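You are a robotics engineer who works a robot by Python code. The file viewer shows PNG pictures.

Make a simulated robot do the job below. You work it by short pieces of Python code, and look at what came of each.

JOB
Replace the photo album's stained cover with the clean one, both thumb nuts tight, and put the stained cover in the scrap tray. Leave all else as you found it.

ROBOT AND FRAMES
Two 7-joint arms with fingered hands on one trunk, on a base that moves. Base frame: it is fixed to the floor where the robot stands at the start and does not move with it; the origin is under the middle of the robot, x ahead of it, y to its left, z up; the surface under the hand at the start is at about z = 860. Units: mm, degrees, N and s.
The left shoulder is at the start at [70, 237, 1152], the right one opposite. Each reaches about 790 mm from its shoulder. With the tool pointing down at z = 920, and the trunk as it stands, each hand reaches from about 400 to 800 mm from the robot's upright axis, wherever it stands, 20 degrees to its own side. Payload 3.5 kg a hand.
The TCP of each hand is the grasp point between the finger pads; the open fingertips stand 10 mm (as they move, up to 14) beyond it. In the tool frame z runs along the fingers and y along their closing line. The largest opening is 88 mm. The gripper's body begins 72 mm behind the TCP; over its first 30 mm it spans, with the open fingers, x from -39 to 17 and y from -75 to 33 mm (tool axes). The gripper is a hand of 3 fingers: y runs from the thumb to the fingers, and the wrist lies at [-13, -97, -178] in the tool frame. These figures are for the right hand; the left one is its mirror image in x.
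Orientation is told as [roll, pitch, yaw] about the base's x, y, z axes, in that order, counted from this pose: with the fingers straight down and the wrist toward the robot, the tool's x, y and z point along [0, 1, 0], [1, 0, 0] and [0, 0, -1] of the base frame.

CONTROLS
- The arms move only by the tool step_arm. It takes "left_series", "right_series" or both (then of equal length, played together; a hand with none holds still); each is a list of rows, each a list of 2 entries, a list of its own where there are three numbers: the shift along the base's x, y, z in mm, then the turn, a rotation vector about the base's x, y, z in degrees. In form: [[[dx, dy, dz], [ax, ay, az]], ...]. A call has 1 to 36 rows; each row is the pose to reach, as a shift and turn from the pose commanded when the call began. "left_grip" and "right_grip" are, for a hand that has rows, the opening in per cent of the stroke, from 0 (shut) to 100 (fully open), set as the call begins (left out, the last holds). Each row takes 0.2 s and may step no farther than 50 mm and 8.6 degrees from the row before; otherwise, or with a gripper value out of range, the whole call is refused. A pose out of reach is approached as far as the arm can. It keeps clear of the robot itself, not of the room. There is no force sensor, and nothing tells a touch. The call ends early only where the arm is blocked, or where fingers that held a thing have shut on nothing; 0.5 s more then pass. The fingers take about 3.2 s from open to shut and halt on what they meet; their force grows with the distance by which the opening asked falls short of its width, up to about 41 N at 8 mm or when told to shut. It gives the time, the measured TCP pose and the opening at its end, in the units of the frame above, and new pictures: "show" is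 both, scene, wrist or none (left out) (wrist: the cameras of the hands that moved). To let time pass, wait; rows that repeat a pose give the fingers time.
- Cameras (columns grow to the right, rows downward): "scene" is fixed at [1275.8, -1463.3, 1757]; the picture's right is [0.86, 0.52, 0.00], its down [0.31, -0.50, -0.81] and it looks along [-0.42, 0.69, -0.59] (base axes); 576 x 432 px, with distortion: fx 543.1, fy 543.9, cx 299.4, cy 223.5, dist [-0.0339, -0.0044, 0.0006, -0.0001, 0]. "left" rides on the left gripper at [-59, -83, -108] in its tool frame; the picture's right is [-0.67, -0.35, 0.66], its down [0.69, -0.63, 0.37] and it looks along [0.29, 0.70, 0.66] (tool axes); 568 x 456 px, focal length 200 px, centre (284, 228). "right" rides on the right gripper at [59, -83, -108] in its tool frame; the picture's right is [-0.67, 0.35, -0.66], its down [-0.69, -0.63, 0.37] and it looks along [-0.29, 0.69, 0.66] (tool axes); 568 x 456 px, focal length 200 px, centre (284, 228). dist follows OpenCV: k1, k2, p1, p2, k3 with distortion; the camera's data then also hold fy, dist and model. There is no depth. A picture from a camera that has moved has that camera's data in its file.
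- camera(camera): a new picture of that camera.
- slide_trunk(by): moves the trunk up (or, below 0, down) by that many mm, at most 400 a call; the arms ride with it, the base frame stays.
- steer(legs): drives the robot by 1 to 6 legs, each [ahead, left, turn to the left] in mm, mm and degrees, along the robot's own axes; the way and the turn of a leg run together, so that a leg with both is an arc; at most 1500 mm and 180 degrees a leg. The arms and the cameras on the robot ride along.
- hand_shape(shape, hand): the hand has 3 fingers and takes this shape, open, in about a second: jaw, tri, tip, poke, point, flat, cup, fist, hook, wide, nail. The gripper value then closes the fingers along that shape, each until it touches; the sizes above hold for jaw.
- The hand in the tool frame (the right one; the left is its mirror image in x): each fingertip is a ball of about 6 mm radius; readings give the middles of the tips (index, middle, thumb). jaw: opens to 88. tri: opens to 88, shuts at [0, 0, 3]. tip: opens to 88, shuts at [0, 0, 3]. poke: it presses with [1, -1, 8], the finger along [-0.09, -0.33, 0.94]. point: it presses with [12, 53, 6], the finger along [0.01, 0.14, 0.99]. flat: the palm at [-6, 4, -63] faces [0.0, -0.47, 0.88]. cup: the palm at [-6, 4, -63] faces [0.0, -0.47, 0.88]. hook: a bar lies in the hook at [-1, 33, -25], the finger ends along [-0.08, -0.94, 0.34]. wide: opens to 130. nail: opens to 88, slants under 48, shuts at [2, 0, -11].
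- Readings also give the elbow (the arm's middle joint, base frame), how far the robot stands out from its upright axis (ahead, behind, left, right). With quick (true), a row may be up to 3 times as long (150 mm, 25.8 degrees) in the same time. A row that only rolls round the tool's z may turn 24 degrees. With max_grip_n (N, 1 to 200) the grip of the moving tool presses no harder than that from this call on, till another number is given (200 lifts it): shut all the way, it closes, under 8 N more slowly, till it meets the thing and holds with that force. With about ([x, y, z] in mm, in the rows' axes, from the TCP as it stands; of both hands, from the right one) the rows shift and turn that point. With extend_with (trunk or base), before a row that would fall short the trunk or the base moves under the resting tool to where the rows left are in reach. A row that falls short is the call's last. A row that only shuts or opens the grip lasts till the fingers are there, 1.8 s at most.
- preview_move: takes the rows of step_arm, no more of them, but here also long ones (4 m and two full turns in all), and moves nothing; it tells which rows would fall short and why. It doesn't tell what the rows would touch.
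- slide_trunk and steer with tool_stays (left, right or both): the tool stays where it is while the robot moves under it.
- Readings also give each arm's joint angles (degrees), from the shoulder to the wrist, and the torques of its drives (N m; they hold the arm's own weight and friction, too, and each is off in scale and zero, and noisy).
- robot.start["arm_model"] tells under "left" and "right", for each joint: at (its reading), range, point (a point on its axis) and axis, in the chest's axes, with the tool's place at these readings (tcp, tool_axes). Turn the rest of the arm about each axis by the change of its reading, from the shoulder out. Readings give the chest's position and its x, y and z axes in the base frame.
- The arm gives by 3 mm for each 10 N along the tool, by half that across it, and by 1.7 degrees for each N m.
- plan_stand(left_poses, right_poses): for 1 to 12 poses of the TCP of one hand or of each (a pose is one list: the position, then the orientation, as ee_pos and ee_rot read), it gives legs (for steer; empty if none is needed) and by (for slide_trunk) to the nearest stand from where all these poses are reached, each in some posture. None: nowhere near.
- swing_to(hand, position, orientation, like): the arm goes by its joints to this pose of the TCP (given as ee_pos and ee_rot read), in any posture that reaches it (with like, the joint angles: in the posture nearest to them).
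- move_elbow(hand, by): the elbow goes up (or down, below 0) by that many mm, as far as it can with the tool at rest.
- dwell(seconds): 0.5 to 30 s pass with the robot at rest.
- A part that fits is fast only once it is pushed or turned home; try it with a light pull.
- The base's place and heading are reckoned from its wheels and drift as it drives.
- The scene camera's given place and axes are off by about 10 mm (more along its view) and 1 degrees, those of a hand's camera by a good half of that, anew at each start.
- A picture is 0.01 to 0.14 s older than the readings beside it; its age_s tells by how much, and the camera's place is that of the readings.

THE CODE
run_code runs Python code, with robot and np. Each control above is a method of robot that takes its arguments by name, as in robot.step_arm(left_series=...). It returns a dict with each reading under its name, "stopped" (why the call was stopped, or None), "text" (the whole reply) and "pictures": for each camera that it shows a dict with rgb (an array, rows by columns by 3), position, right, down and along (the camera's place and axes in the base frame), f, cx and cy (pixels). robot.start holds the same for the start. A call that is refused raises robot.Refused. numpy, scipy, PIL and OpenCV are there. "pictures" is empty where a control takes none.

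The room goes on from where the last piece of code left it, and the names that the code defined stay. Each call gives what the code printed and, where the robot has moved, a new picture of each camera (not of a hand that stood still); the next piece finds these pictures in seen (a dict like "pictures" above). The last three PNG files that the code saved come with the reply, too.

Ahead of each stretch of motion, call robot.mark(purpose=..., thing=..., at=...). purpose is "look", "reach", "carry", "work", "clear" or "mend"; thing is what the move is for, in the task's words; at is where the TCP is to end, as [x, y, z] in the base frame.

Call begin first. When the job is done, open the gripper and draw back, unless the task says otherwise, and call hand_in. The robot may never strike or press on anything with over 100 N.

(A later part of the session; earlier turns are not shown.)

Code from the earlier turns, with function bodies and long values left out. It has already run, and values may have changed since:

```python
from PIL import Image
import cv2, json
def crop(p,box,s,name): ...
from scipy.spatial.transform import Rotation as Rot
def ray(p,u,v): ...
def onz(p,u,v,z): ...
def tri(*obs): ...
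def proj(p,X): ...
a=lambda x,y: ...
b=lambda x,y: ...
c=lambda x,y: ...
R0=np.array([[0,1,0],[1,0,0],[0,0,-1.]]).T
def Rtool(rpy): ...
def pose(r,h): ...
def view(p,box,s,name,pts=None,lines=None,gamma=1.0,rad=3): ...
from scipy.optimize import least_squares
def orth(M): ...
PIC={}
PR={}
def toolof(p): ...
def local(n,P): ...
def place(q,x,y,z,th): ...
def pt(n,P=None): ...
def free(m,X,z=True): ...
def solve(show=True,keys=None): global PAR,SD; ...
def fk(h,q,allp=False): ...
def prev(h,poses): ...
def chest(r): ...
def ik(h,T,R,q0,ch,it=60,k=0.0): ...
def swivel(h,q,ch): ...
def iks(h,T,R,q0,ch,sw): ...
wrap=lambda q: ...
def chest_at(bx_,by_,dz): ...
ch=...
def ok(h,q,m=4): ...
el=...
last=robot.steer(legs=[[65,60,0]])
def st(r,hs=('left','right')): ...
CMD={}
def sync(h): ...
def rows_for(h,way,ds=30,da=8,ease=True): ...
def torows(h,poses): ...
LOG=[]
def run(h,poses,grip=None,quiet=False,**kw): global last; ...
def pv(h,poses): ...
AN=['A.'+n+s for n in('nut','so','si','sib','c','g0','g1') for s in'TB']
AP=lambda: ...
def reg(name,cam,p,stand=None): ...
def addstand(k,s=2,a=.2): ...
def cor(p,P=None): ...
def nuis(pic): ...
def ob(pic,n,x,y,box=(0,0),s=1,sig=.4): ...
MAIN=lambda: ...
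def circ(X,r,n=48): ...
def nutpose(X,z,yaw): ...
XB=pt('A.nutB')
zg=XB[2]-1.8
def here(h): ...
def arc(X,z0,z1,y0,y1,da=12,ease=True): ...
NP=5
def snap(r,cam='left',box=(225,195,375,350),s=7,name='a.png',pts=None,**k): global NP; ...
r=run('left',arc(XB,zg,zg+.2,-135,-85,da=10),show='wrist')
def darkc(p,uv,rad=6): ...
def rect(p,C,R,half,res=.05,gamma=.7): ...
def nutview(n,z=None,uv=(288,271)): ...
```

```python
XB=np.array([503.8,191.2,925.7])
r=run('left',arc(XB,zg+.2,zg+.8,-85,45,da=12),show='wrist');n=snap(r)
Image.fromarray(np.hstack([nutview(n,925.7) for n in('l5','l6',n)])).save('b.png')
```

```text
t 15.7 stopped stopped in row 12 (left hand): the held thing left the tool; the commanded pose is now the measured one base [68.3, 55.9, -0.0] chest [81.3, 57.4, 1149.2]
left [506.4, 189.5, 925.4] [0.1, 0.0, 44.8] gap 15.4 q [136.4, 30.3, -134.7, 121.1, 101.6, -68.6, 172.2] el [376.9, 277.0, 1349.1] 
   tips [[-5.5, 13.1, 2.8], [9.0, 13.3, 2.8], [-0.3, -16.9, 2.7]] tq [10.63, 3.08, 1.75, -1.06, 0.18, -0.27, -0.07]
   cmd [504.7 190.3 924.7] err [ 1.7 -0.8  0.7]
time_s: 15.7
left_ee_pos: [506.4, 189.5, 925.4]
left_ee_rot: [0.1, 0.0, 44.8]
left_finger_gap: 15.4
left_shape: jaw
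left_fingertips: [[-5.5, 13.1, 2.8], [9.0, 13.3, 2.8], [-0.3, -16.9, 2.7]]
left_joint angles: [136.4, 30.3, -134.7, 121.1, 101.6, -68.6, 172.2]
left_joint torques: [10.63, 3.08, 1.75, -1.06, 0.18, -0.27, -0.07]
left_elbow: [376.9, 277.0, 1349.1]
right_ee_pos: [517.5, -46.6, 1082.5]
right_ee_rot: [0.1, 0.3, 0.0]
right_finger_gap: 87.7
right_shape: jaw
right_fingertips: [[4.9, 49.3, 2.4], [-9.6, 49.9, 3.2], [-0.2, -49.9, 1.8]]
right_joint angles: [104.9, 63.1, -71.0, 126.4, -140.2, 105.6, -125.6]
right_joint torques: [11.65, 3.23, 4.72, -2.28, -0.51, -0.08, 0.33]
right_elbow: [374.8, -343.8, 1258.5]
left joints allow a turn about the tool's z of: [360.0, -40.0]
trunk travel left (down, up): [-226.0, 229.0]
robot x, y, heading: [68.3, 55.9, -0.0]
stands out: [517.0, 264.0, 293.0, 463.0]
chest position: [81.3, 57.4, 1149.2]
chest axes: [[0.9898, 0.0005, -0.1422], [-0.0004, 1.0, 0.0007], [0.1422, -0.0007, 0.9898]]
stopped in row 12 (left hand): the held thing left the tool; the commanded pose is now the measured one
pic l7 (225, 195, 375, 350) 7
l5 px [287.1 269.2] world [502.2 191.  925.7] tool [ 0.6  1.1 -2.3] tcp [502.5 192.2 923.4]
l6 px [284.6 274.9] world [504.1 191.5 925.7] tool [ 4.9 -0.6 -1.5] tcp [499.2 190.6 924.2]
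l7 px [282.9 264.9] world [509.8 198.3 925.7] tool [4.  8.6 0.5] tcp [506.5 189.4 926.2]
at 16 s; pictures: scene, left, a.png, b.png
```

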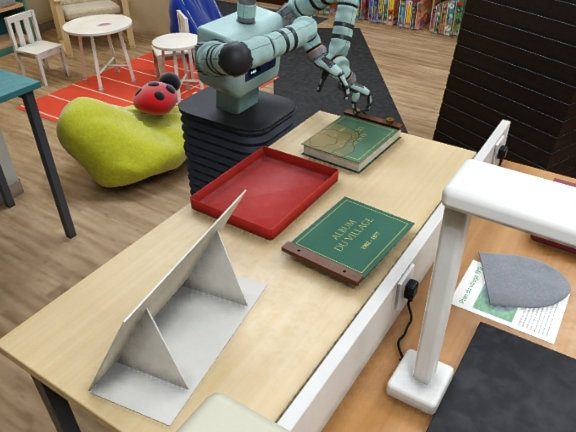

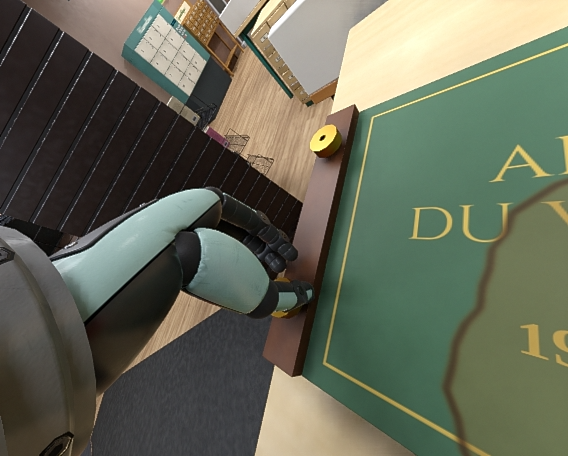

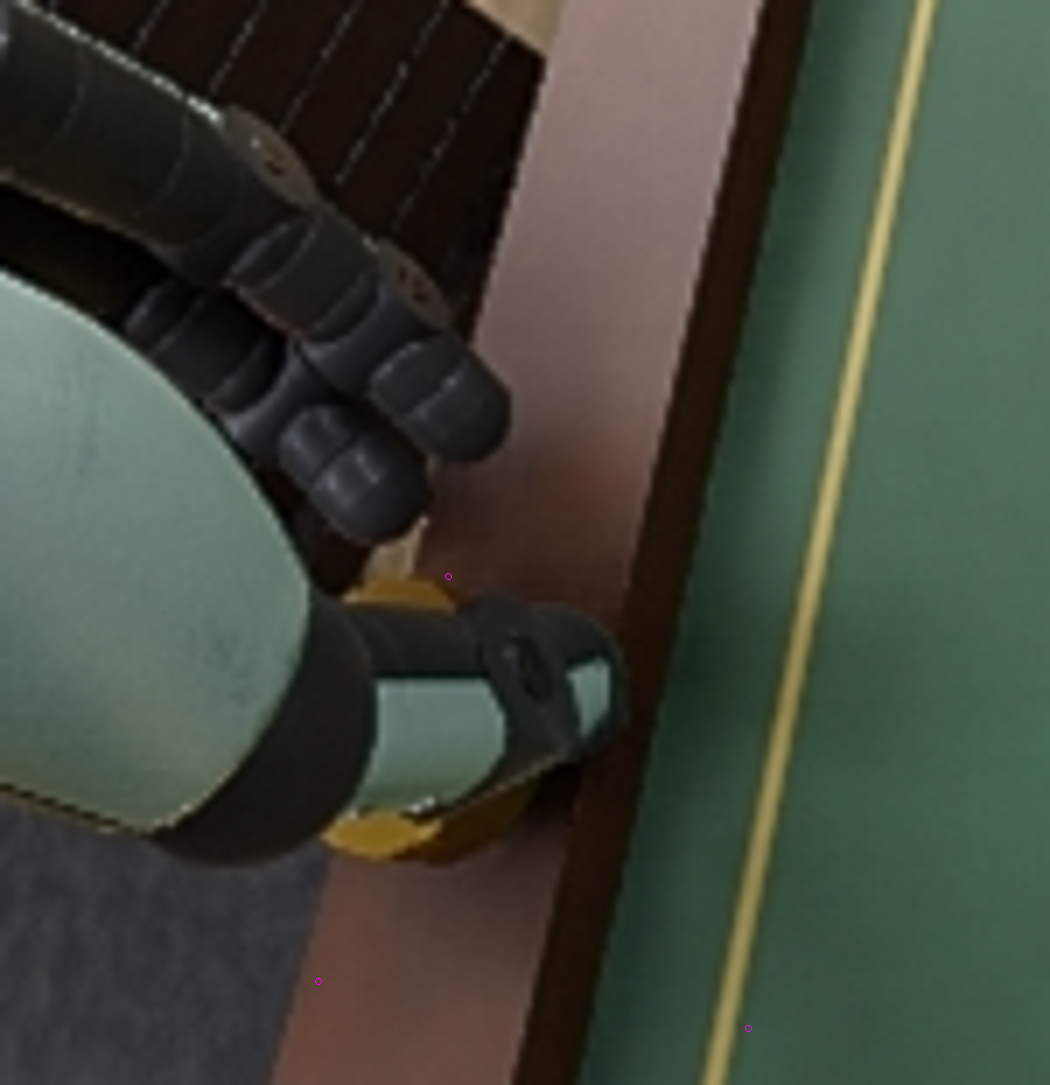

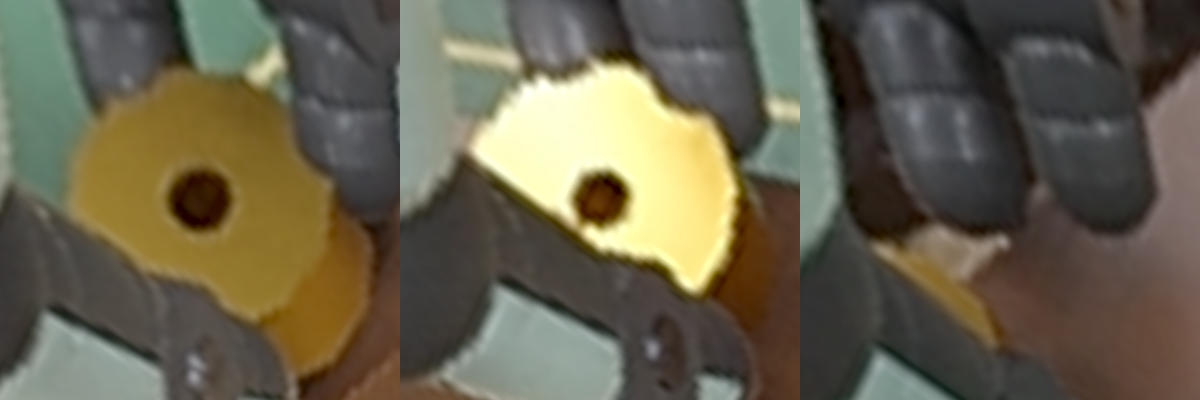

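```python
sync('left')
view(cor(PIC['l7']),(295,95,395,175),10,'a.png',AP())
view(cor(PIC['l7']),(250,260,350,390),9,'b.png',AP(),gamma=.6)
reg('s7','scene',seen['scene'])
view(cor(PIC['s7']),(290,90,420,185),9,'c.png',AP())
```

```text
at 16 s; pictures: a.png, b.png, c.png
```

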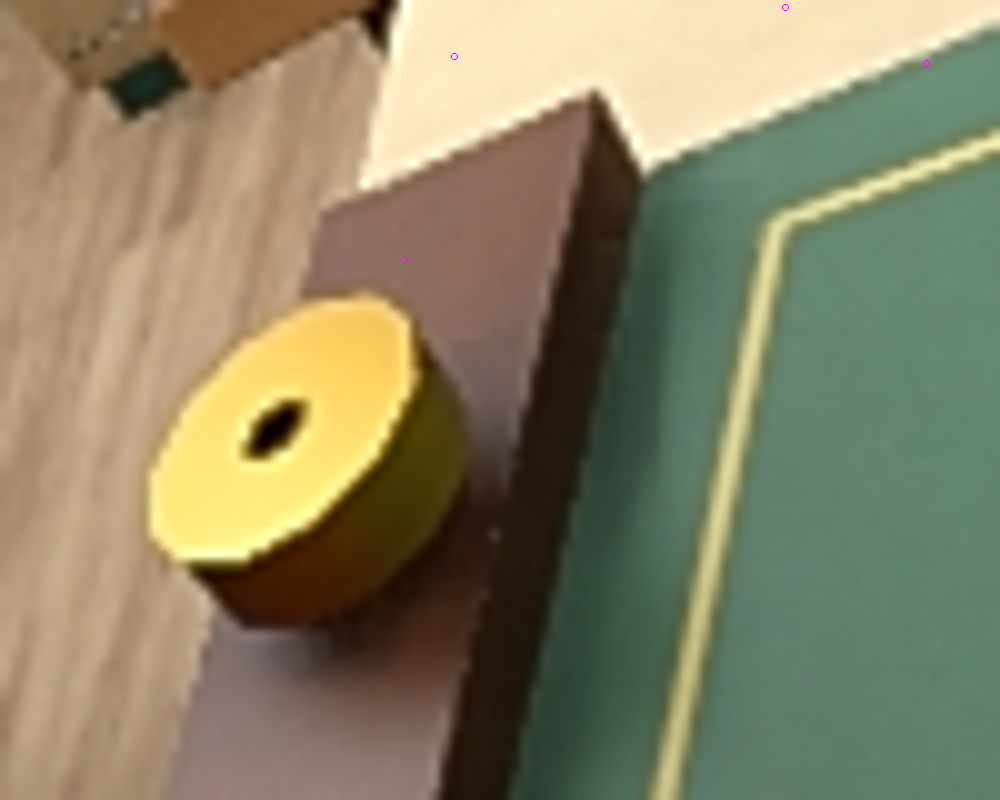

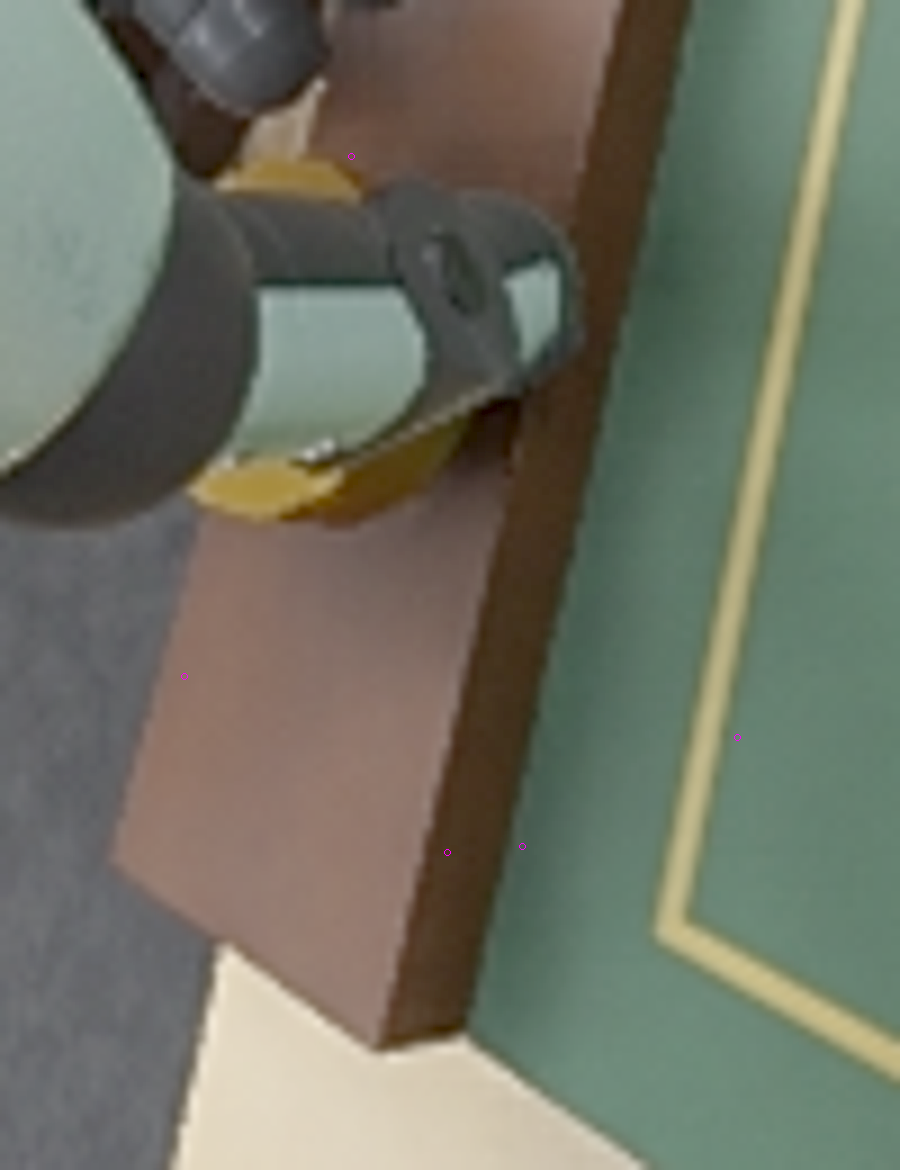

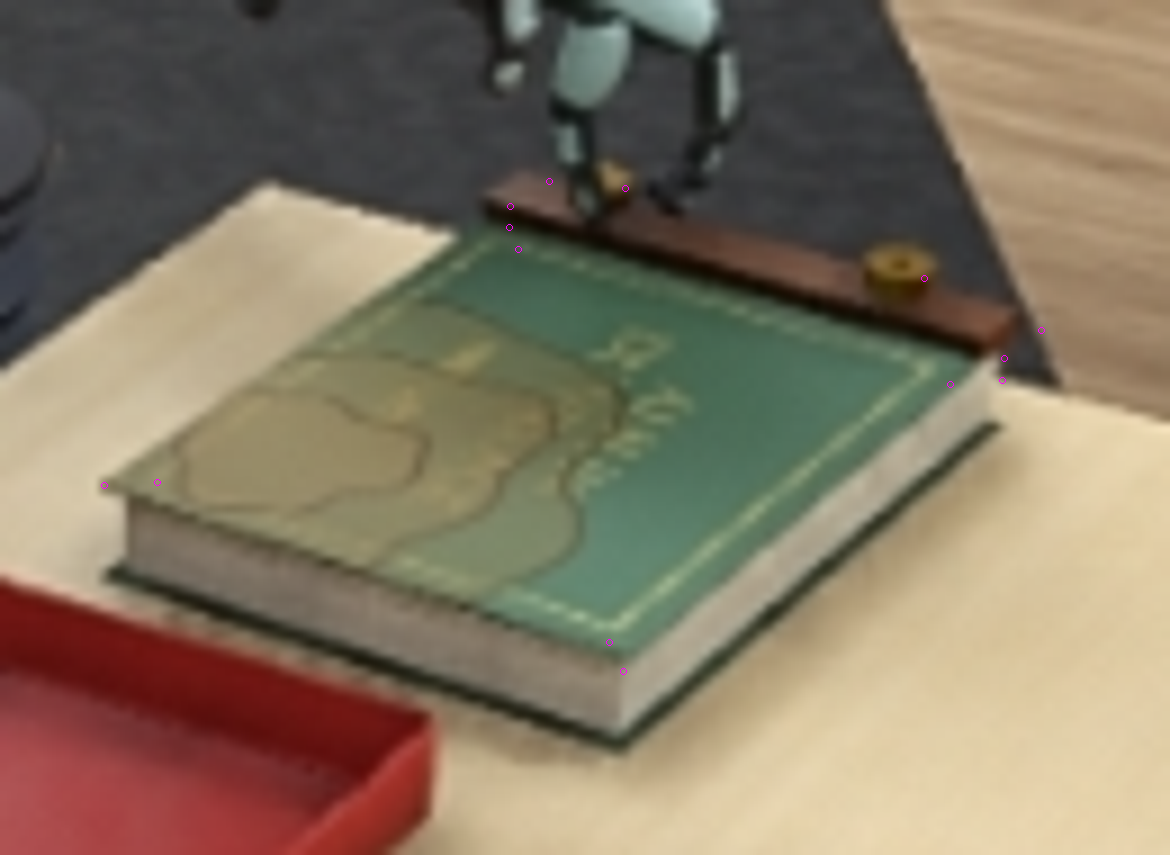

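```python
_pt=pt
def pt(n,P=None):
    P=P or PAR
    if isinstance(n,str) and n[0]=='G':
        k,m=n.split('.'); return place(local(m,P),P[k+'x'],P[k+'y'],P['zc'],P[k+'th'])
    return _pt(n,P)
def newG(k):
    global GK; GK=k; PR[k+'x']=(560,100);PR[k+'y']=(185,100);PR[k+'th']=(-3,20)
AP=lambda:[pt(GK+n[1:]) for n in AN]
newG('G1')
for n,x,y in[('nutT',276,428),('g0T',774,226),('siT',597,88),('soT',320,212),('sibT',643,177)]: ob('l7','G1.'+n,x,y,(295,95),10)
for n,x,y in[('g0B',668,929),('siB',382,1052),('soB',110,862),('sibB',467,1035)]: ob('l7','G1.'+n,x,y,(250,260),9)
for n,x,y in[('g1T',610,629),('cT',626,656),('cB',101,484)]: ob('s7','G1.'+n,x,y,(290,90),9,.6)
for n,x,y in[('A.nutB',444,552),('A.siB',568,93),('A.soB',838,99),('A0.soB',1080,288)]: ob('l4',n,x,y,(240,210),9)
solve(keys=MAIN()[7:35]+['G1x','G1y','G1th']); print(pt('G1.nutB'),pt('G1.nutT'))
X=pt('G1.nutB')
view(cor(PIC['l7']),(255,270,315,330),16,'a.png',AP(),[circ(X,13),circ(X-[0,0,10],13)],gamma=.6)
X=pt('G1.nutT')
view(cor(PIC['l7']),(300,115,350,165),16,'b.png',AP(),[circ(X,13),circ(X-[0,0,10],13)],gamma=.6)
```

```text
rms 0.79
  big l0 A.soB [-2.  -0.5]
  big l0 A.siB [ 0.4 -1.5]
  big s0 Y.t1 [ 2.4 -0.4]
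  big l1 A.soB [ 1.3 -1.4]
leftt0 -2.55±0.49; leftr0 -0.34±0.15; leftt1 -2.81±0.55; leftr1 -0.09±0.12; leftt2 3.73±0.88; leftr2 -0.62±0.12; leftf 0.00±0.00; rightt0 3.69±0.91; rightr0 -0.52±0.21; rightt1 2.24±0.88; rightr1 0.46±0.20; rightt2 -4.05±1.46; rightr2 0.20±0.13; rightf 0.00±0.00; zt 862.71±0.98; ax 569.88±0.48; ay 184.51±0.45; ath -4.94±0.16; zc 901.36±0.74; hs 9.89±0.25; L 225.64±0.65; W 29.68±0.22; sp 136.33±0.51; D 290.16±0.70; gu 98.81±0.31; gw0 29.57±0.20; gw1 276.46±0.68; hn 14.51±0.29; G1x 555.44±0.61; G1y 191.18±0.69; G1th -2.54±0.20
[487.3 194.2 925.8] [623.5 188.2 925.8]
at 16 s; pictures: a.png, b.png
```

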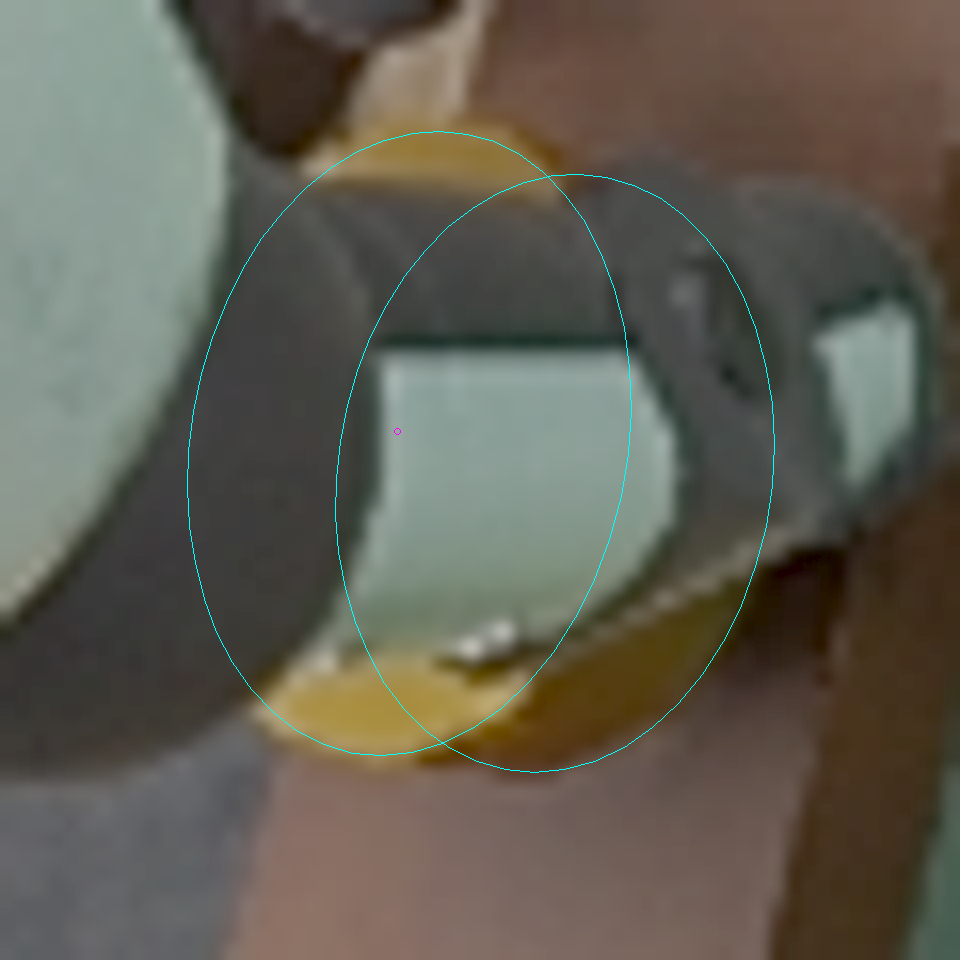

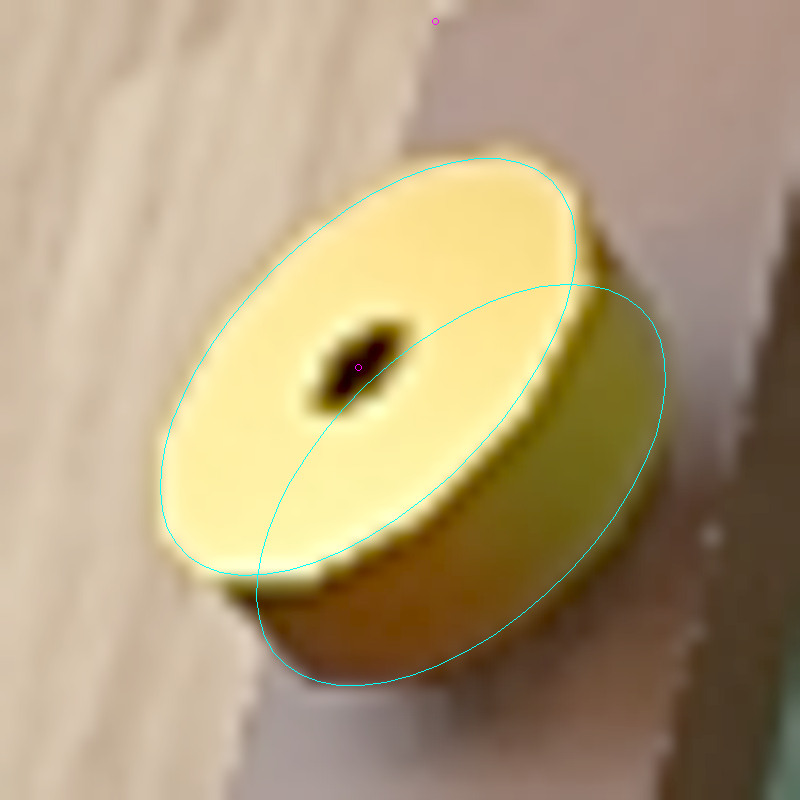

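```python
XB=pt('G1.nutB')
robot.mark(purpose='mend',thing='near thumb nut',at=[float(XB[0]),float(XB[1]),945])
p0,e0=here('left')
ps=[(p0+[0,0,6],e0),(p0+[0,0,16],e0)]
for i,(p,e) in enumerate(arc(XB,946,946,45,-145,da=18)):
    k=min(1,(i+1)/4); ps.append(((p0+[0,0,20])*(1-k)+p*k,e))
r=run('left',ps,grip=44,show='wrist');n=snap(r)
q1,e,el=iks('right',[555,20,990],Rtool([0,0,85]),[80,45,-70,95,120,-60,-15],chest(last),0);print(q1,e,el)
ch=chest(last)
for s in np.linspace(0,1,11):
    q=np.array(last['right_joint angles'])*(1-s)+q1*s; t,R,pts,_=fk('right',q,True); print(ch[0]+ch[1]@t,ch[0]+ch[1]@pts[3],ch[0]+ch[1]@pts[5])
```

```text
Traceback (most recent call last):
  File "code23", line 8, in <module>
    r=run('left',ps,grip=44,show='wrist');n=snap(r)
  File "code12", line 31, in run
    last=robot.step_arm(**a_,**kw); CMD[h]=[np.array(poses[-1][0],float),Rtool(poses[-1][1])]
Refused: row 4 steps farther than a row can; nothing moved
at 16 s; pictures: scene
```

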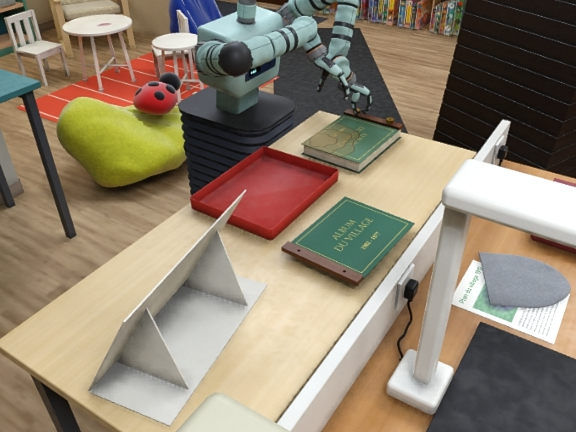

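```python
pe=nutpose(XB,946,25)[0]
ps=[(p0+[0,0,6],e0),(p0+[0,0,16],np.array([0,0,41.])),((p0+[0,0,21]+pe)/2,np.array([0,0,33.])),(pe,np.array([0,0,25.]))]+arc(XB,946,946,25,-145,da=17)
r=run('left',ps,grip=44,show='wrist');n=snap(r)
q1,e,el=iks('right',[555,20,990],Rtool([0,0,85]),[80,45,-70,95,120,-60,-15],chest(last),0);print(q1,e,el)
ch=chest(last)
for s in np.linspace(0,1,11):
    q=np.array(last['right_joint angles'])*(1-s)+q1*s; t,R,pts,_=fk('right',q,True); print(ch[0]+ch[1]@t,ch[0]+ch[1]@pts[3],ch[0]+ch[1]@pts[5])
```

```text
t 19.7 stopped None base [68.4, 55.9, -0.0] chest [80.7, 58.8, 1148.6]
left [486.2, 195.3, 945.8] [-0.1, -0.1, -145.1] gap 39.7 q [119.2, 51.5, -125.7, 95.6, -41.2, 76.5, 39.3] el [391.8, 401.2, 1288.7] 
   tips [[-4.7, 25.1, 2.7], [8.9, 25.2, 2.9], [1.4, -26.9, 2.5]] tq [13.65, 2.92, 3.92, -2.02, 0.34, 0.22, 0.01]
   cmd [486.6 195.3 946. ] err [-0.4  0.  -0.2]
pic l8 (225, 195, 375, 350) 7
[ 87.2  52.  -68.9  97.3 124.3 -66.5  -7.9] 3.2514903267003413e-12 [ 405.6 -320.4 1163.7]
[ 514.4  -46.2 1085.2] [ 373.5 -343.1 1257.2] [ 417.4  -59.2 1262.9]
[ 463.9    5.8 1067.7] [ 378.3 -340.7 1248.9] [ 433.   -58.8 1257.5]
[ 419.3   60.5 1089.8] [ 382.7 -338.4 1240.4] [ 448.4  -58.9 1251.2]
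[ 405.6  107.4 1144.4] [ 386.8 -336.1 1231.5] [ 463.6  -59.5 1244. ]
[ 436.8  135.7 1206.4] [ 390.6 -333.8 1222.5] [ 478.6  -60.7 1235.9]
[ 506.4  139.4 1244.2] [ 394.  -331.6 1213.2] [ 493.2  -62.3 1226.8]
[ 588.   120.8 1235.8] [ 397.1 -329.3 1203.6] [ 507.5  -64.4 1216.8]
[ 647.9   89.5 1180.7] [ 399.8 -327.1 1193.9] [ 521.3  -67.  1205.9]
[ 661.4   57.7 1100.6] [ 402.1 -324.8 1184. ] [ 534.5  -70.  1194.1]
[ 624.7   34.1 1027.9] [ 404.  -322.6 1173.9] [ 547.2  -73.6 1181.4]
[555.  20. 990.] [ 405.6 -320.4 1163.7] [ 559.2  -77.6 1167.8]
at 20 s; pictures: scene, left, a.png
```

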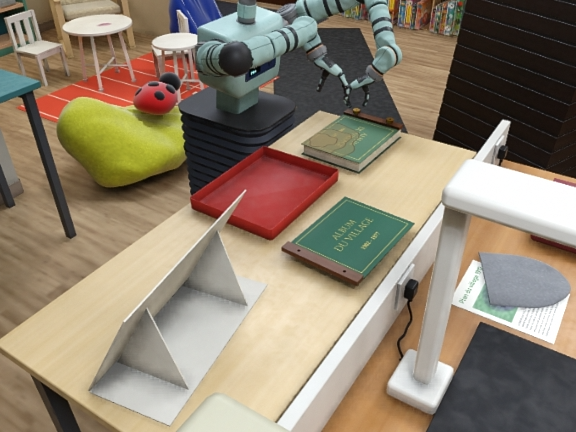

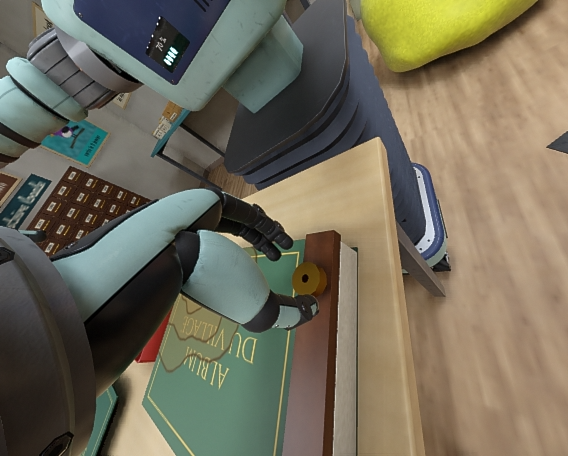

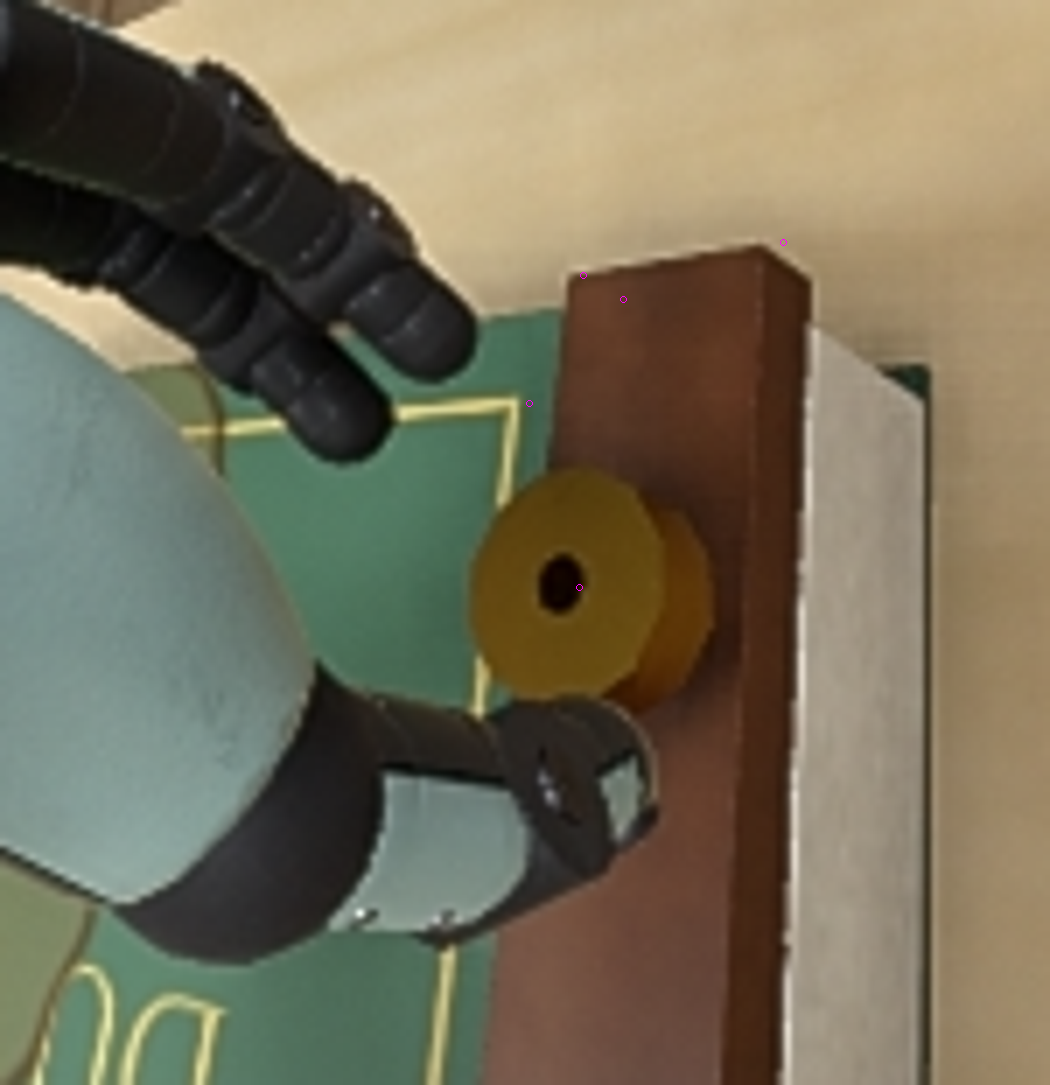

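```python
for n,x,y in[('nutB',562,584),('g0B',515,404),('siB',569,276),('soB',764,243)]: 
    if n!='nutB': ob('l8','G1.'+n,x,y,(225,195),7)
solve(keys=MAIN()[7:14]+['zc','G1x','G1y','G1th']); print(pt('G1.nutB'),pt('G1.nutT'))
def nutrise(n,nut,uv):
    p=cor(PIC[n]); c_=darkc(p,uv); X=pt(nut); o=least_squares(lambda d:proj(p,X+[0,0,d[0]])[0]-c_,[0.]); print(n,'rise',o.x.round(2),'res',o.fun.round(2)); return o.x[0]
np.set_printoptions(precision=2)
nutrise('l8','G1.nutB',(305,278));nutrise('l3','A.nutB',(313,279));nutrise('l4','A.nutB',(289,271))
np.set_printoptions(precision=1)
ch=chest(last); qn=np.array(last['left_joint angles']); print('swivel now',swivel('left',qn,ch))
for sw in(-35,-15,10,45):
  for nm,q0 in(('cur',[62.7,44.3,-38.1,94,151,-126,-30]),('flip',qn)):
    print(nm,sw); q=q0
    for y in([-145,-120,-90,-60,-30,-15,0,15,30] if nm=='cur' else [-145,-120,-90,-75,-60]):
        q,e,el=iks('left',pt('G1.nutB'),Rtool([0,0,y]),q,ch,sw); print('   ',y,q.round(0),el.round(0),ok('left',q))
qa=iks('left',[487,230,1000],Rtool([0,0,-100]),qn,ch,45)[0]
qb=iks('left',[487,200,990],Rtool([0,0,-130]),[62.7,44.3,-38.1,94,151,-126,-30],ch,-5)[0];print(qa,qb)
for s in np.linspace(0,1,11):
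    q=qa*(1-s)+qb*s; t,R,pts,_=fk('left',q,True); print(ch[0]+ch[1]@t,ch[0]+ch[1]@pts[3],ch[0]+ch[1]@pts[5])
```

```text
rms 0.78
  big l0 A.soB [-2.  -0.5]
  big l0 A.siB [ 0.3 -1.5]
  big s0 Y.t1 [ 2.4 -0.4]
  big l1 A.soB [ 1.2 -1.4]
leftt0 -2.31±0.48; leftr0 -0.33±0.15; leftt1 -2.85±0.53; leftr1 -0.14±0.12; leftt2 3.10±0.82; leftr2 -0.64±0.12; leftf 0.00±0.00; zc 901.95±0.68; G1x 555.37±0.46; G1y 190.20±0.51; G1th -2.44±0.19
[487.4 193.1 926.2] [623.4 187.3 926.2]
l8 rise [0.26] res [-0.05  0.14]
l3 rise [-0.11] res [-0.04  0.11]
l4 rise [-0.4] res [ 0.02 -0.06]
swivel now (np.float64(45.64024578779738), array([ 393.9,  399.8, 1288.1]))
cur -35
    -145 [  58.   38.  -34.   93.  157. -143.  -26.] [ 373.  424. 1016.] True
    -120 [  51.   43.  -29.  101.  139. -121.  -21.] [ 348.  454. 1007.] True
    -90 [  44.   47.  -25.  113.  118. -103.   -2.] [316. 481. 994.] True
    -60 [ 38.  48. -23. 125.  96. -96.  28.] [294. 492. 983.] True
    -30 [  39.   46.  -28.  133.   79. -108.   69.] [296. 484. 977.] True
    -15 [  41.   44.  -32.  135.   76. -120.   91.] [308. 472. 976.] True
    0 [  45.   42.  -37.  135.   81. -137.  117.] [324. 455. 976.] True
    15 [  49.   38.  -41.  133.   99. -164.  154.] [341. 434. 978.] False
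    30 [  63.   44.  -56.  130.  128. -180.  198.] [ 380.  437. 1043.] False
flip -35
    -145 [  58.   38.  -34.   93. -136.  143.   41.] [ 373.  424. 1016.] True
    -120 [  52.   43.  -29.  101. -124.  121.   76.] [ 348.  454. 1007.] True
    -90 [  44.   47.  -25.  113. -126.  103.  114.] [316. 481. 994.] True
    -75 [  41.   48.  -24.  119. -133.   97.  132.] [302. 489. 988.] True
    -60 [  39.   48.  -24.  125. -143.   96.  150.] [294. 492. 983.] True
cur -15
    -145 [  68.   49.  -52.   94.  152. -118.  -47.] [ 384.  452. 1078.] True
    -120 [ 62.  55. -48. 102. 139. -99. -36.] [ 358.  485. 1073.] True
    -90 [ 54.  61. -43. 114. 119. -80. -12.] [ 325.  515. 1066.] True
    -60 [ 49.  63. -41. 125.  93. -74.  27.] [ 306.  528. 1061.] True
    -30 [ 51.  61. -45. 134.  75. -89.  74.] [ 315.  520. 1058.] True
    -15 [  55.   58.  -49.  136.   74. -103.   98.] [ 331.  506. 1058.] True
    0 [  59.   55.  -54.  136.   79. -120.  122.] [ 351.  487. 1058.] True
    15 [  63.   50.  -58.  134.   91. -139.  150.] [ 370.  463. 1060.] True
    30 [  67.   46.  -60.  130.  114. -163.  185.] [ 386.  440. 1061.] False
flip -15
    -145 [  68.   49.  -52.   94. -108.  118.   53.] [ 384.  452. 1078.] True
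    -120 [  62.   55.  -48.  102. -101.   99.   84.] [ 358.  485. 1073.] True
    -90 [  54.   61.  -43.  114. -107.   80.  123.] [ 325.  515. 1066.] True
    -75 [  51.   62.  -41.  120. -116.   75.  144.] [ 313.  524. 1064.] True
    -60 [  49.   63.  -41.  125. -128.   74.  165.] [ 306.  528. 1061.] True
cur 10
    -145 [ 87.  56. -82.  94. 158. -95. -68.] [ 395.  455. 1164.] True
    -120 [ 84.  64. -80. 103. 148. -75. -55.] [ 370.  488. 1166.] True
    -90 [ 80.  71. -78. 115. 126. -54. -27.] [ 340.  519. 1169.] True
    -60 [ 78.  75. -77. 126.  89. -47.  26.] [ 323.  533. 1170.] True
    -30 [ 80.  72. -80. 135.  67. -66.  83.] [ 336.  522. 1172.] True
    -15 [ 83.  68. -82. 137.  67. -81. 107.] [ 353.  506. 1172.] True
    0 [ 86.  63. -84. 136.  74. -97. 129.] [ 373.  484. 1173.] True
    15 [  89.   58.  -85.  134.   85. -112.  151.] [ 391.  459. 1173.] True
    30 [  91.   52.  -86.  131.   98. -125.  172.] [ 406.  434. 1173.] False
flip 10
    -145 [ 87.  56. -82.  94. -80.  95.  55.] [ 395.  455. 1164.] True
    -120 [ 84.  63. -80. 103. -75.  75.  83.] [ 370.  488. 1166.] True
    -90 [ 80.  71. -78. 115. -83.  54. 125.] [ 340.  519. 1169.] True
    -75 [ 78.  74. -77. 121. -96.  48. 152.] [ 329.  529. 1170.] True
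    -60 [  78.   75.  -77.  126. -115.   47.  181.] [ 323.  533. 1170.] False
cur 45
    -145 [ 116.   50. -124.   94.  180.  -75.  -98.] [ 402.  397. 1271.] False
    -120 [ 117.   57. -128.  102.  178.  -55.  -90.] [ 384.  427. 1282.] False
    -90 [ 121.   63. -132.  114.  168.  -28.  -73.] [ 360.  453. 1295.] False
    -60 [ 124.   66. -135.  126.  428.  -10. -319.] [ 348.  460. 1306.] False
    -30 [ 125.   62. -133.  134.  402.  -39. -249.] [ 356.  444. 1311.] False
    -15 [ 125.   58. -131.  136.  410.  -54. -232.] [ 368.  426. 1312.] False
    0 [ 125.   54. -128.  136.  422.  -67. -216.] [ 380.  403. 1312.] False
    15 [ 125.   49. -125.  134.  435.  -77. -202.] [ 390.  379. 1311.] False
    30 [ 124.   44. -122.  130.  449.  -85. -190.] [ 398.  357. 1309.] False
flip 45
    -145 [ 116.   50. -124.   94.  -42.   75.   40.] [ 402.  397. 1271.] True
    -120 [ 117.   57. -128.  102.  -31.   55.   61.] [ 384.  427. 1282.] True
    -90 [ 121.   63. -132.  114.  -26.   28.   93.] [ 360.  453. 1295.] True
    -75 [ 123.   65. -134.  120.  -39.   14.  125.] [ 352.  459. 1301.] True
    -60 [ 124.   66. -135.  126. -117.   10.  216.] [ 348.  460. 1306.] False
[ 133.5   68.6 -137.9  110.5  -26.2   50.3   75.8] [  77.6   60.3  -59.   100.   155.6 -102.3  -42.9]
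[ 487.  230. 1000.] [ 321.9  464.8 1334.8] [ 516.4  323.2 1177.7]
[ 535.   173.7 1017.6] [ 334.9  463.9 1319.6] [ 522.8  303.9 1172.6]
[ 584.   141.8 1037.7] [ 346.5  463.7 1303.2] [ 528.1  286.5 1168.4]
[ 627.   134.6 1049.3] [ 356.5  464.2 1285.6] [ 532.4  271.4 1165.4]
[ 655.8  145.4 1045.7] [ 364.8  465.3 1267.1] [ 536.2  259.2 1163.6]
[ 663.9  163.9 1027.8] [ 371.2  467.  1247.7] [ 539.7  250.2 1162.9]
[ 649.6  181.  1002.8] [ 375.7  469.3 1227.7] [ 543.2  244.9 1163.2]
[616.6 191.7 981. ] [ 378.3  472.2 1207.2] [ 546.9  243.5 1164.3]
[572.8 196.  970.5] [ 378.7  475.6 1186.4] [ 550.8  246.5 1165.7]
[527.2 197.4 974.2] [ 377.   479.6 1165.4] [ 554.9  254.  1167. ]
[487. 200. 990.] [ 373.2  484.  1144.4] [ 559.   266.1 1167.7]
at 20 s; pictures: none, as the robot has not moved
```

```python
robot.mark(purpose='reach',thing='photo album',at=[550,35,908])
last=robot.swing_to(hand='right',position=[550,0,985],orientation=[0,0,87],like=[85,52,-64,98,124,-70,-8]); st(last); sync('right')
```

```text
t 24.7 stopped None base [68.4, 55.9, -0.0] chest [80.9, 58.8, 1148.7]
left [486.2, 195.3, 945.8] [0.0, 0.0, -144.9] gap 39.7 q [119.0, 51.7, -125.5, 95.8, -41.4, 76.4, 39.8] el [390.9, 402.8, 1286.1] 
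   tips [[-4.7, 25.1, 2.7], [8.9, 25.2, 2.9], [1.4, -26.9, 2.5]] tq [13.08, 2.33, 4.15, -2.31, 0.28, 0.28, 0.0]
right [551.1, -0.6, 984.5] [0.1, -0.1, 87.1] gap 87.9 q [83.5, 54.7, -65.4, 99.6, 125.6, -69.2, -10.3] el [395.9, -335.5, 1152.4] 
   tips [[4.9, 49.3, 2.4], [-9.6, 49.9, 3.2], [-0.2, -49.9, 1.8]] tq [14.29, 5.38, 5.81, -0.06, 0.09, 0.19, 0.37]
at 25 s; pictures: scene, right
```

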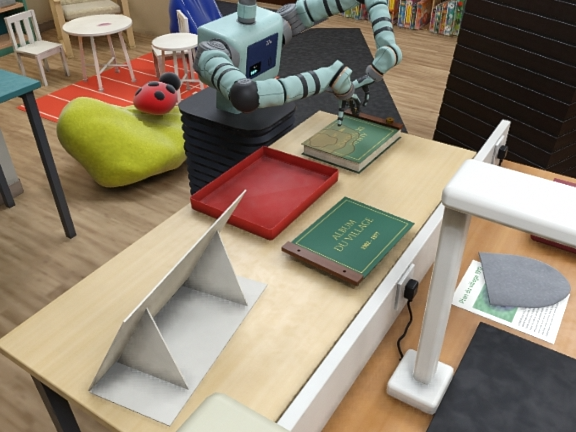

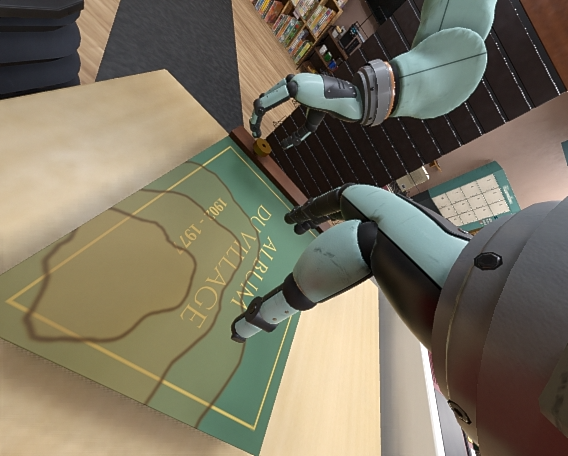

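```python
reg('r9','right',seen['right']);NP=9
view(cor(PIC['r9']),(205,110,305,190),10,'b.png',AP(),gamma=.7)
view(cor(PIC['r9']),(0,280,290,456),4,'c.png',AP())
def run2(pl,pr,gl=None,gr=None,**kw):
    global last
    n=max(len(pl),len(pr)); pl=pl+[pl[-1]]*(n-len(pl)); pr=pr+[pr[-1]]*(n-len(pr))
    a_=dict(left_series=torows('left',pl),right_series=torows('right',pr))
    if gl is not None:a_['left_grip']=gl
    if gr is not None:a_['right_grip']=gr
    last=robot.step_arm(**a_,**kw)
    for h,p in(('left',pl),('right',pr)): CMD[h]=[np.array(p[-1][0],float),Rtool(p[-1][1])]; LOG.append((h,CMD[h],last))
    st(last)
    for h in CMD: print(h,'cmd',CMD[h][0],'err',np.array(last[h+'_ee_pos'])-CMD[h][0])
    return last
E=lambda y,r=0,p=0:np.array([r,p,y],float)
V=lambda *a:np.array(a,float)
pr=[(V(551,6,974),E(87)),(V(551,20,950),E(87)),(V(551,31,928),E(87)),(V(551,35,915),E(87)),(V(551,35,909),E(87)),(V(551,35,905),E(87))]
p0,e0=here('left'); pl=[(p0+V(0,15,54)*s,e0+V(0,0,25)*s) for s in(.1,.3,.5,.7,.9,1)]
r=run2(pl,pr,show='wrist');snap(r,'right',(120,60,400,400),3)
```

```text
t 26.3 stopped None base [68.3, 55.9, -0.0] chest [79.6, 58.0, 1148.5]
left [484.6, 210.6, 999.7] [0.1, 0.1, -120.2] gap 39.7 q [126.1, 64.3, -126.3, 104.4, -36.3, 66.2, 63.3] el [348.5, 452.7, 1315.0] 
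   tips [[-4.7, 25.1, 2.7], [8.9, 25.2, 2.9], [1.4, -26.9, 2.5]] tq [11.18, 0.53, 4.62, -2.37, 0.28, 0.27, -0.06]
right [549.7, 36.2, 908.6] [-0.4, -0.5, 87.0] gap 87.3 q [77.6, 46.1, -68.5, 95.7, 113.8, -62.0, -11.6] el [405.4, -309.4, 1105.6] 
   tips [[4.9, 49.3, 2.4], [-9.6, 49.9, 3.2], [-0.2, -49.9, 1.8]] tq [10.54, 4.83, 3.31, 0.28, -0.38, -0.23, 0.25]
left cmd [ 486.6  210.3 1000. ] err [-2.   0.3 -0.3]
right cmd [551.  35. 905.] err [-1.3  1.2  3.6]
pic r10 (120, 60, 400, 400) 3
at 26 s; pictures: scene, right, left, b.png, c.png, a.png
```

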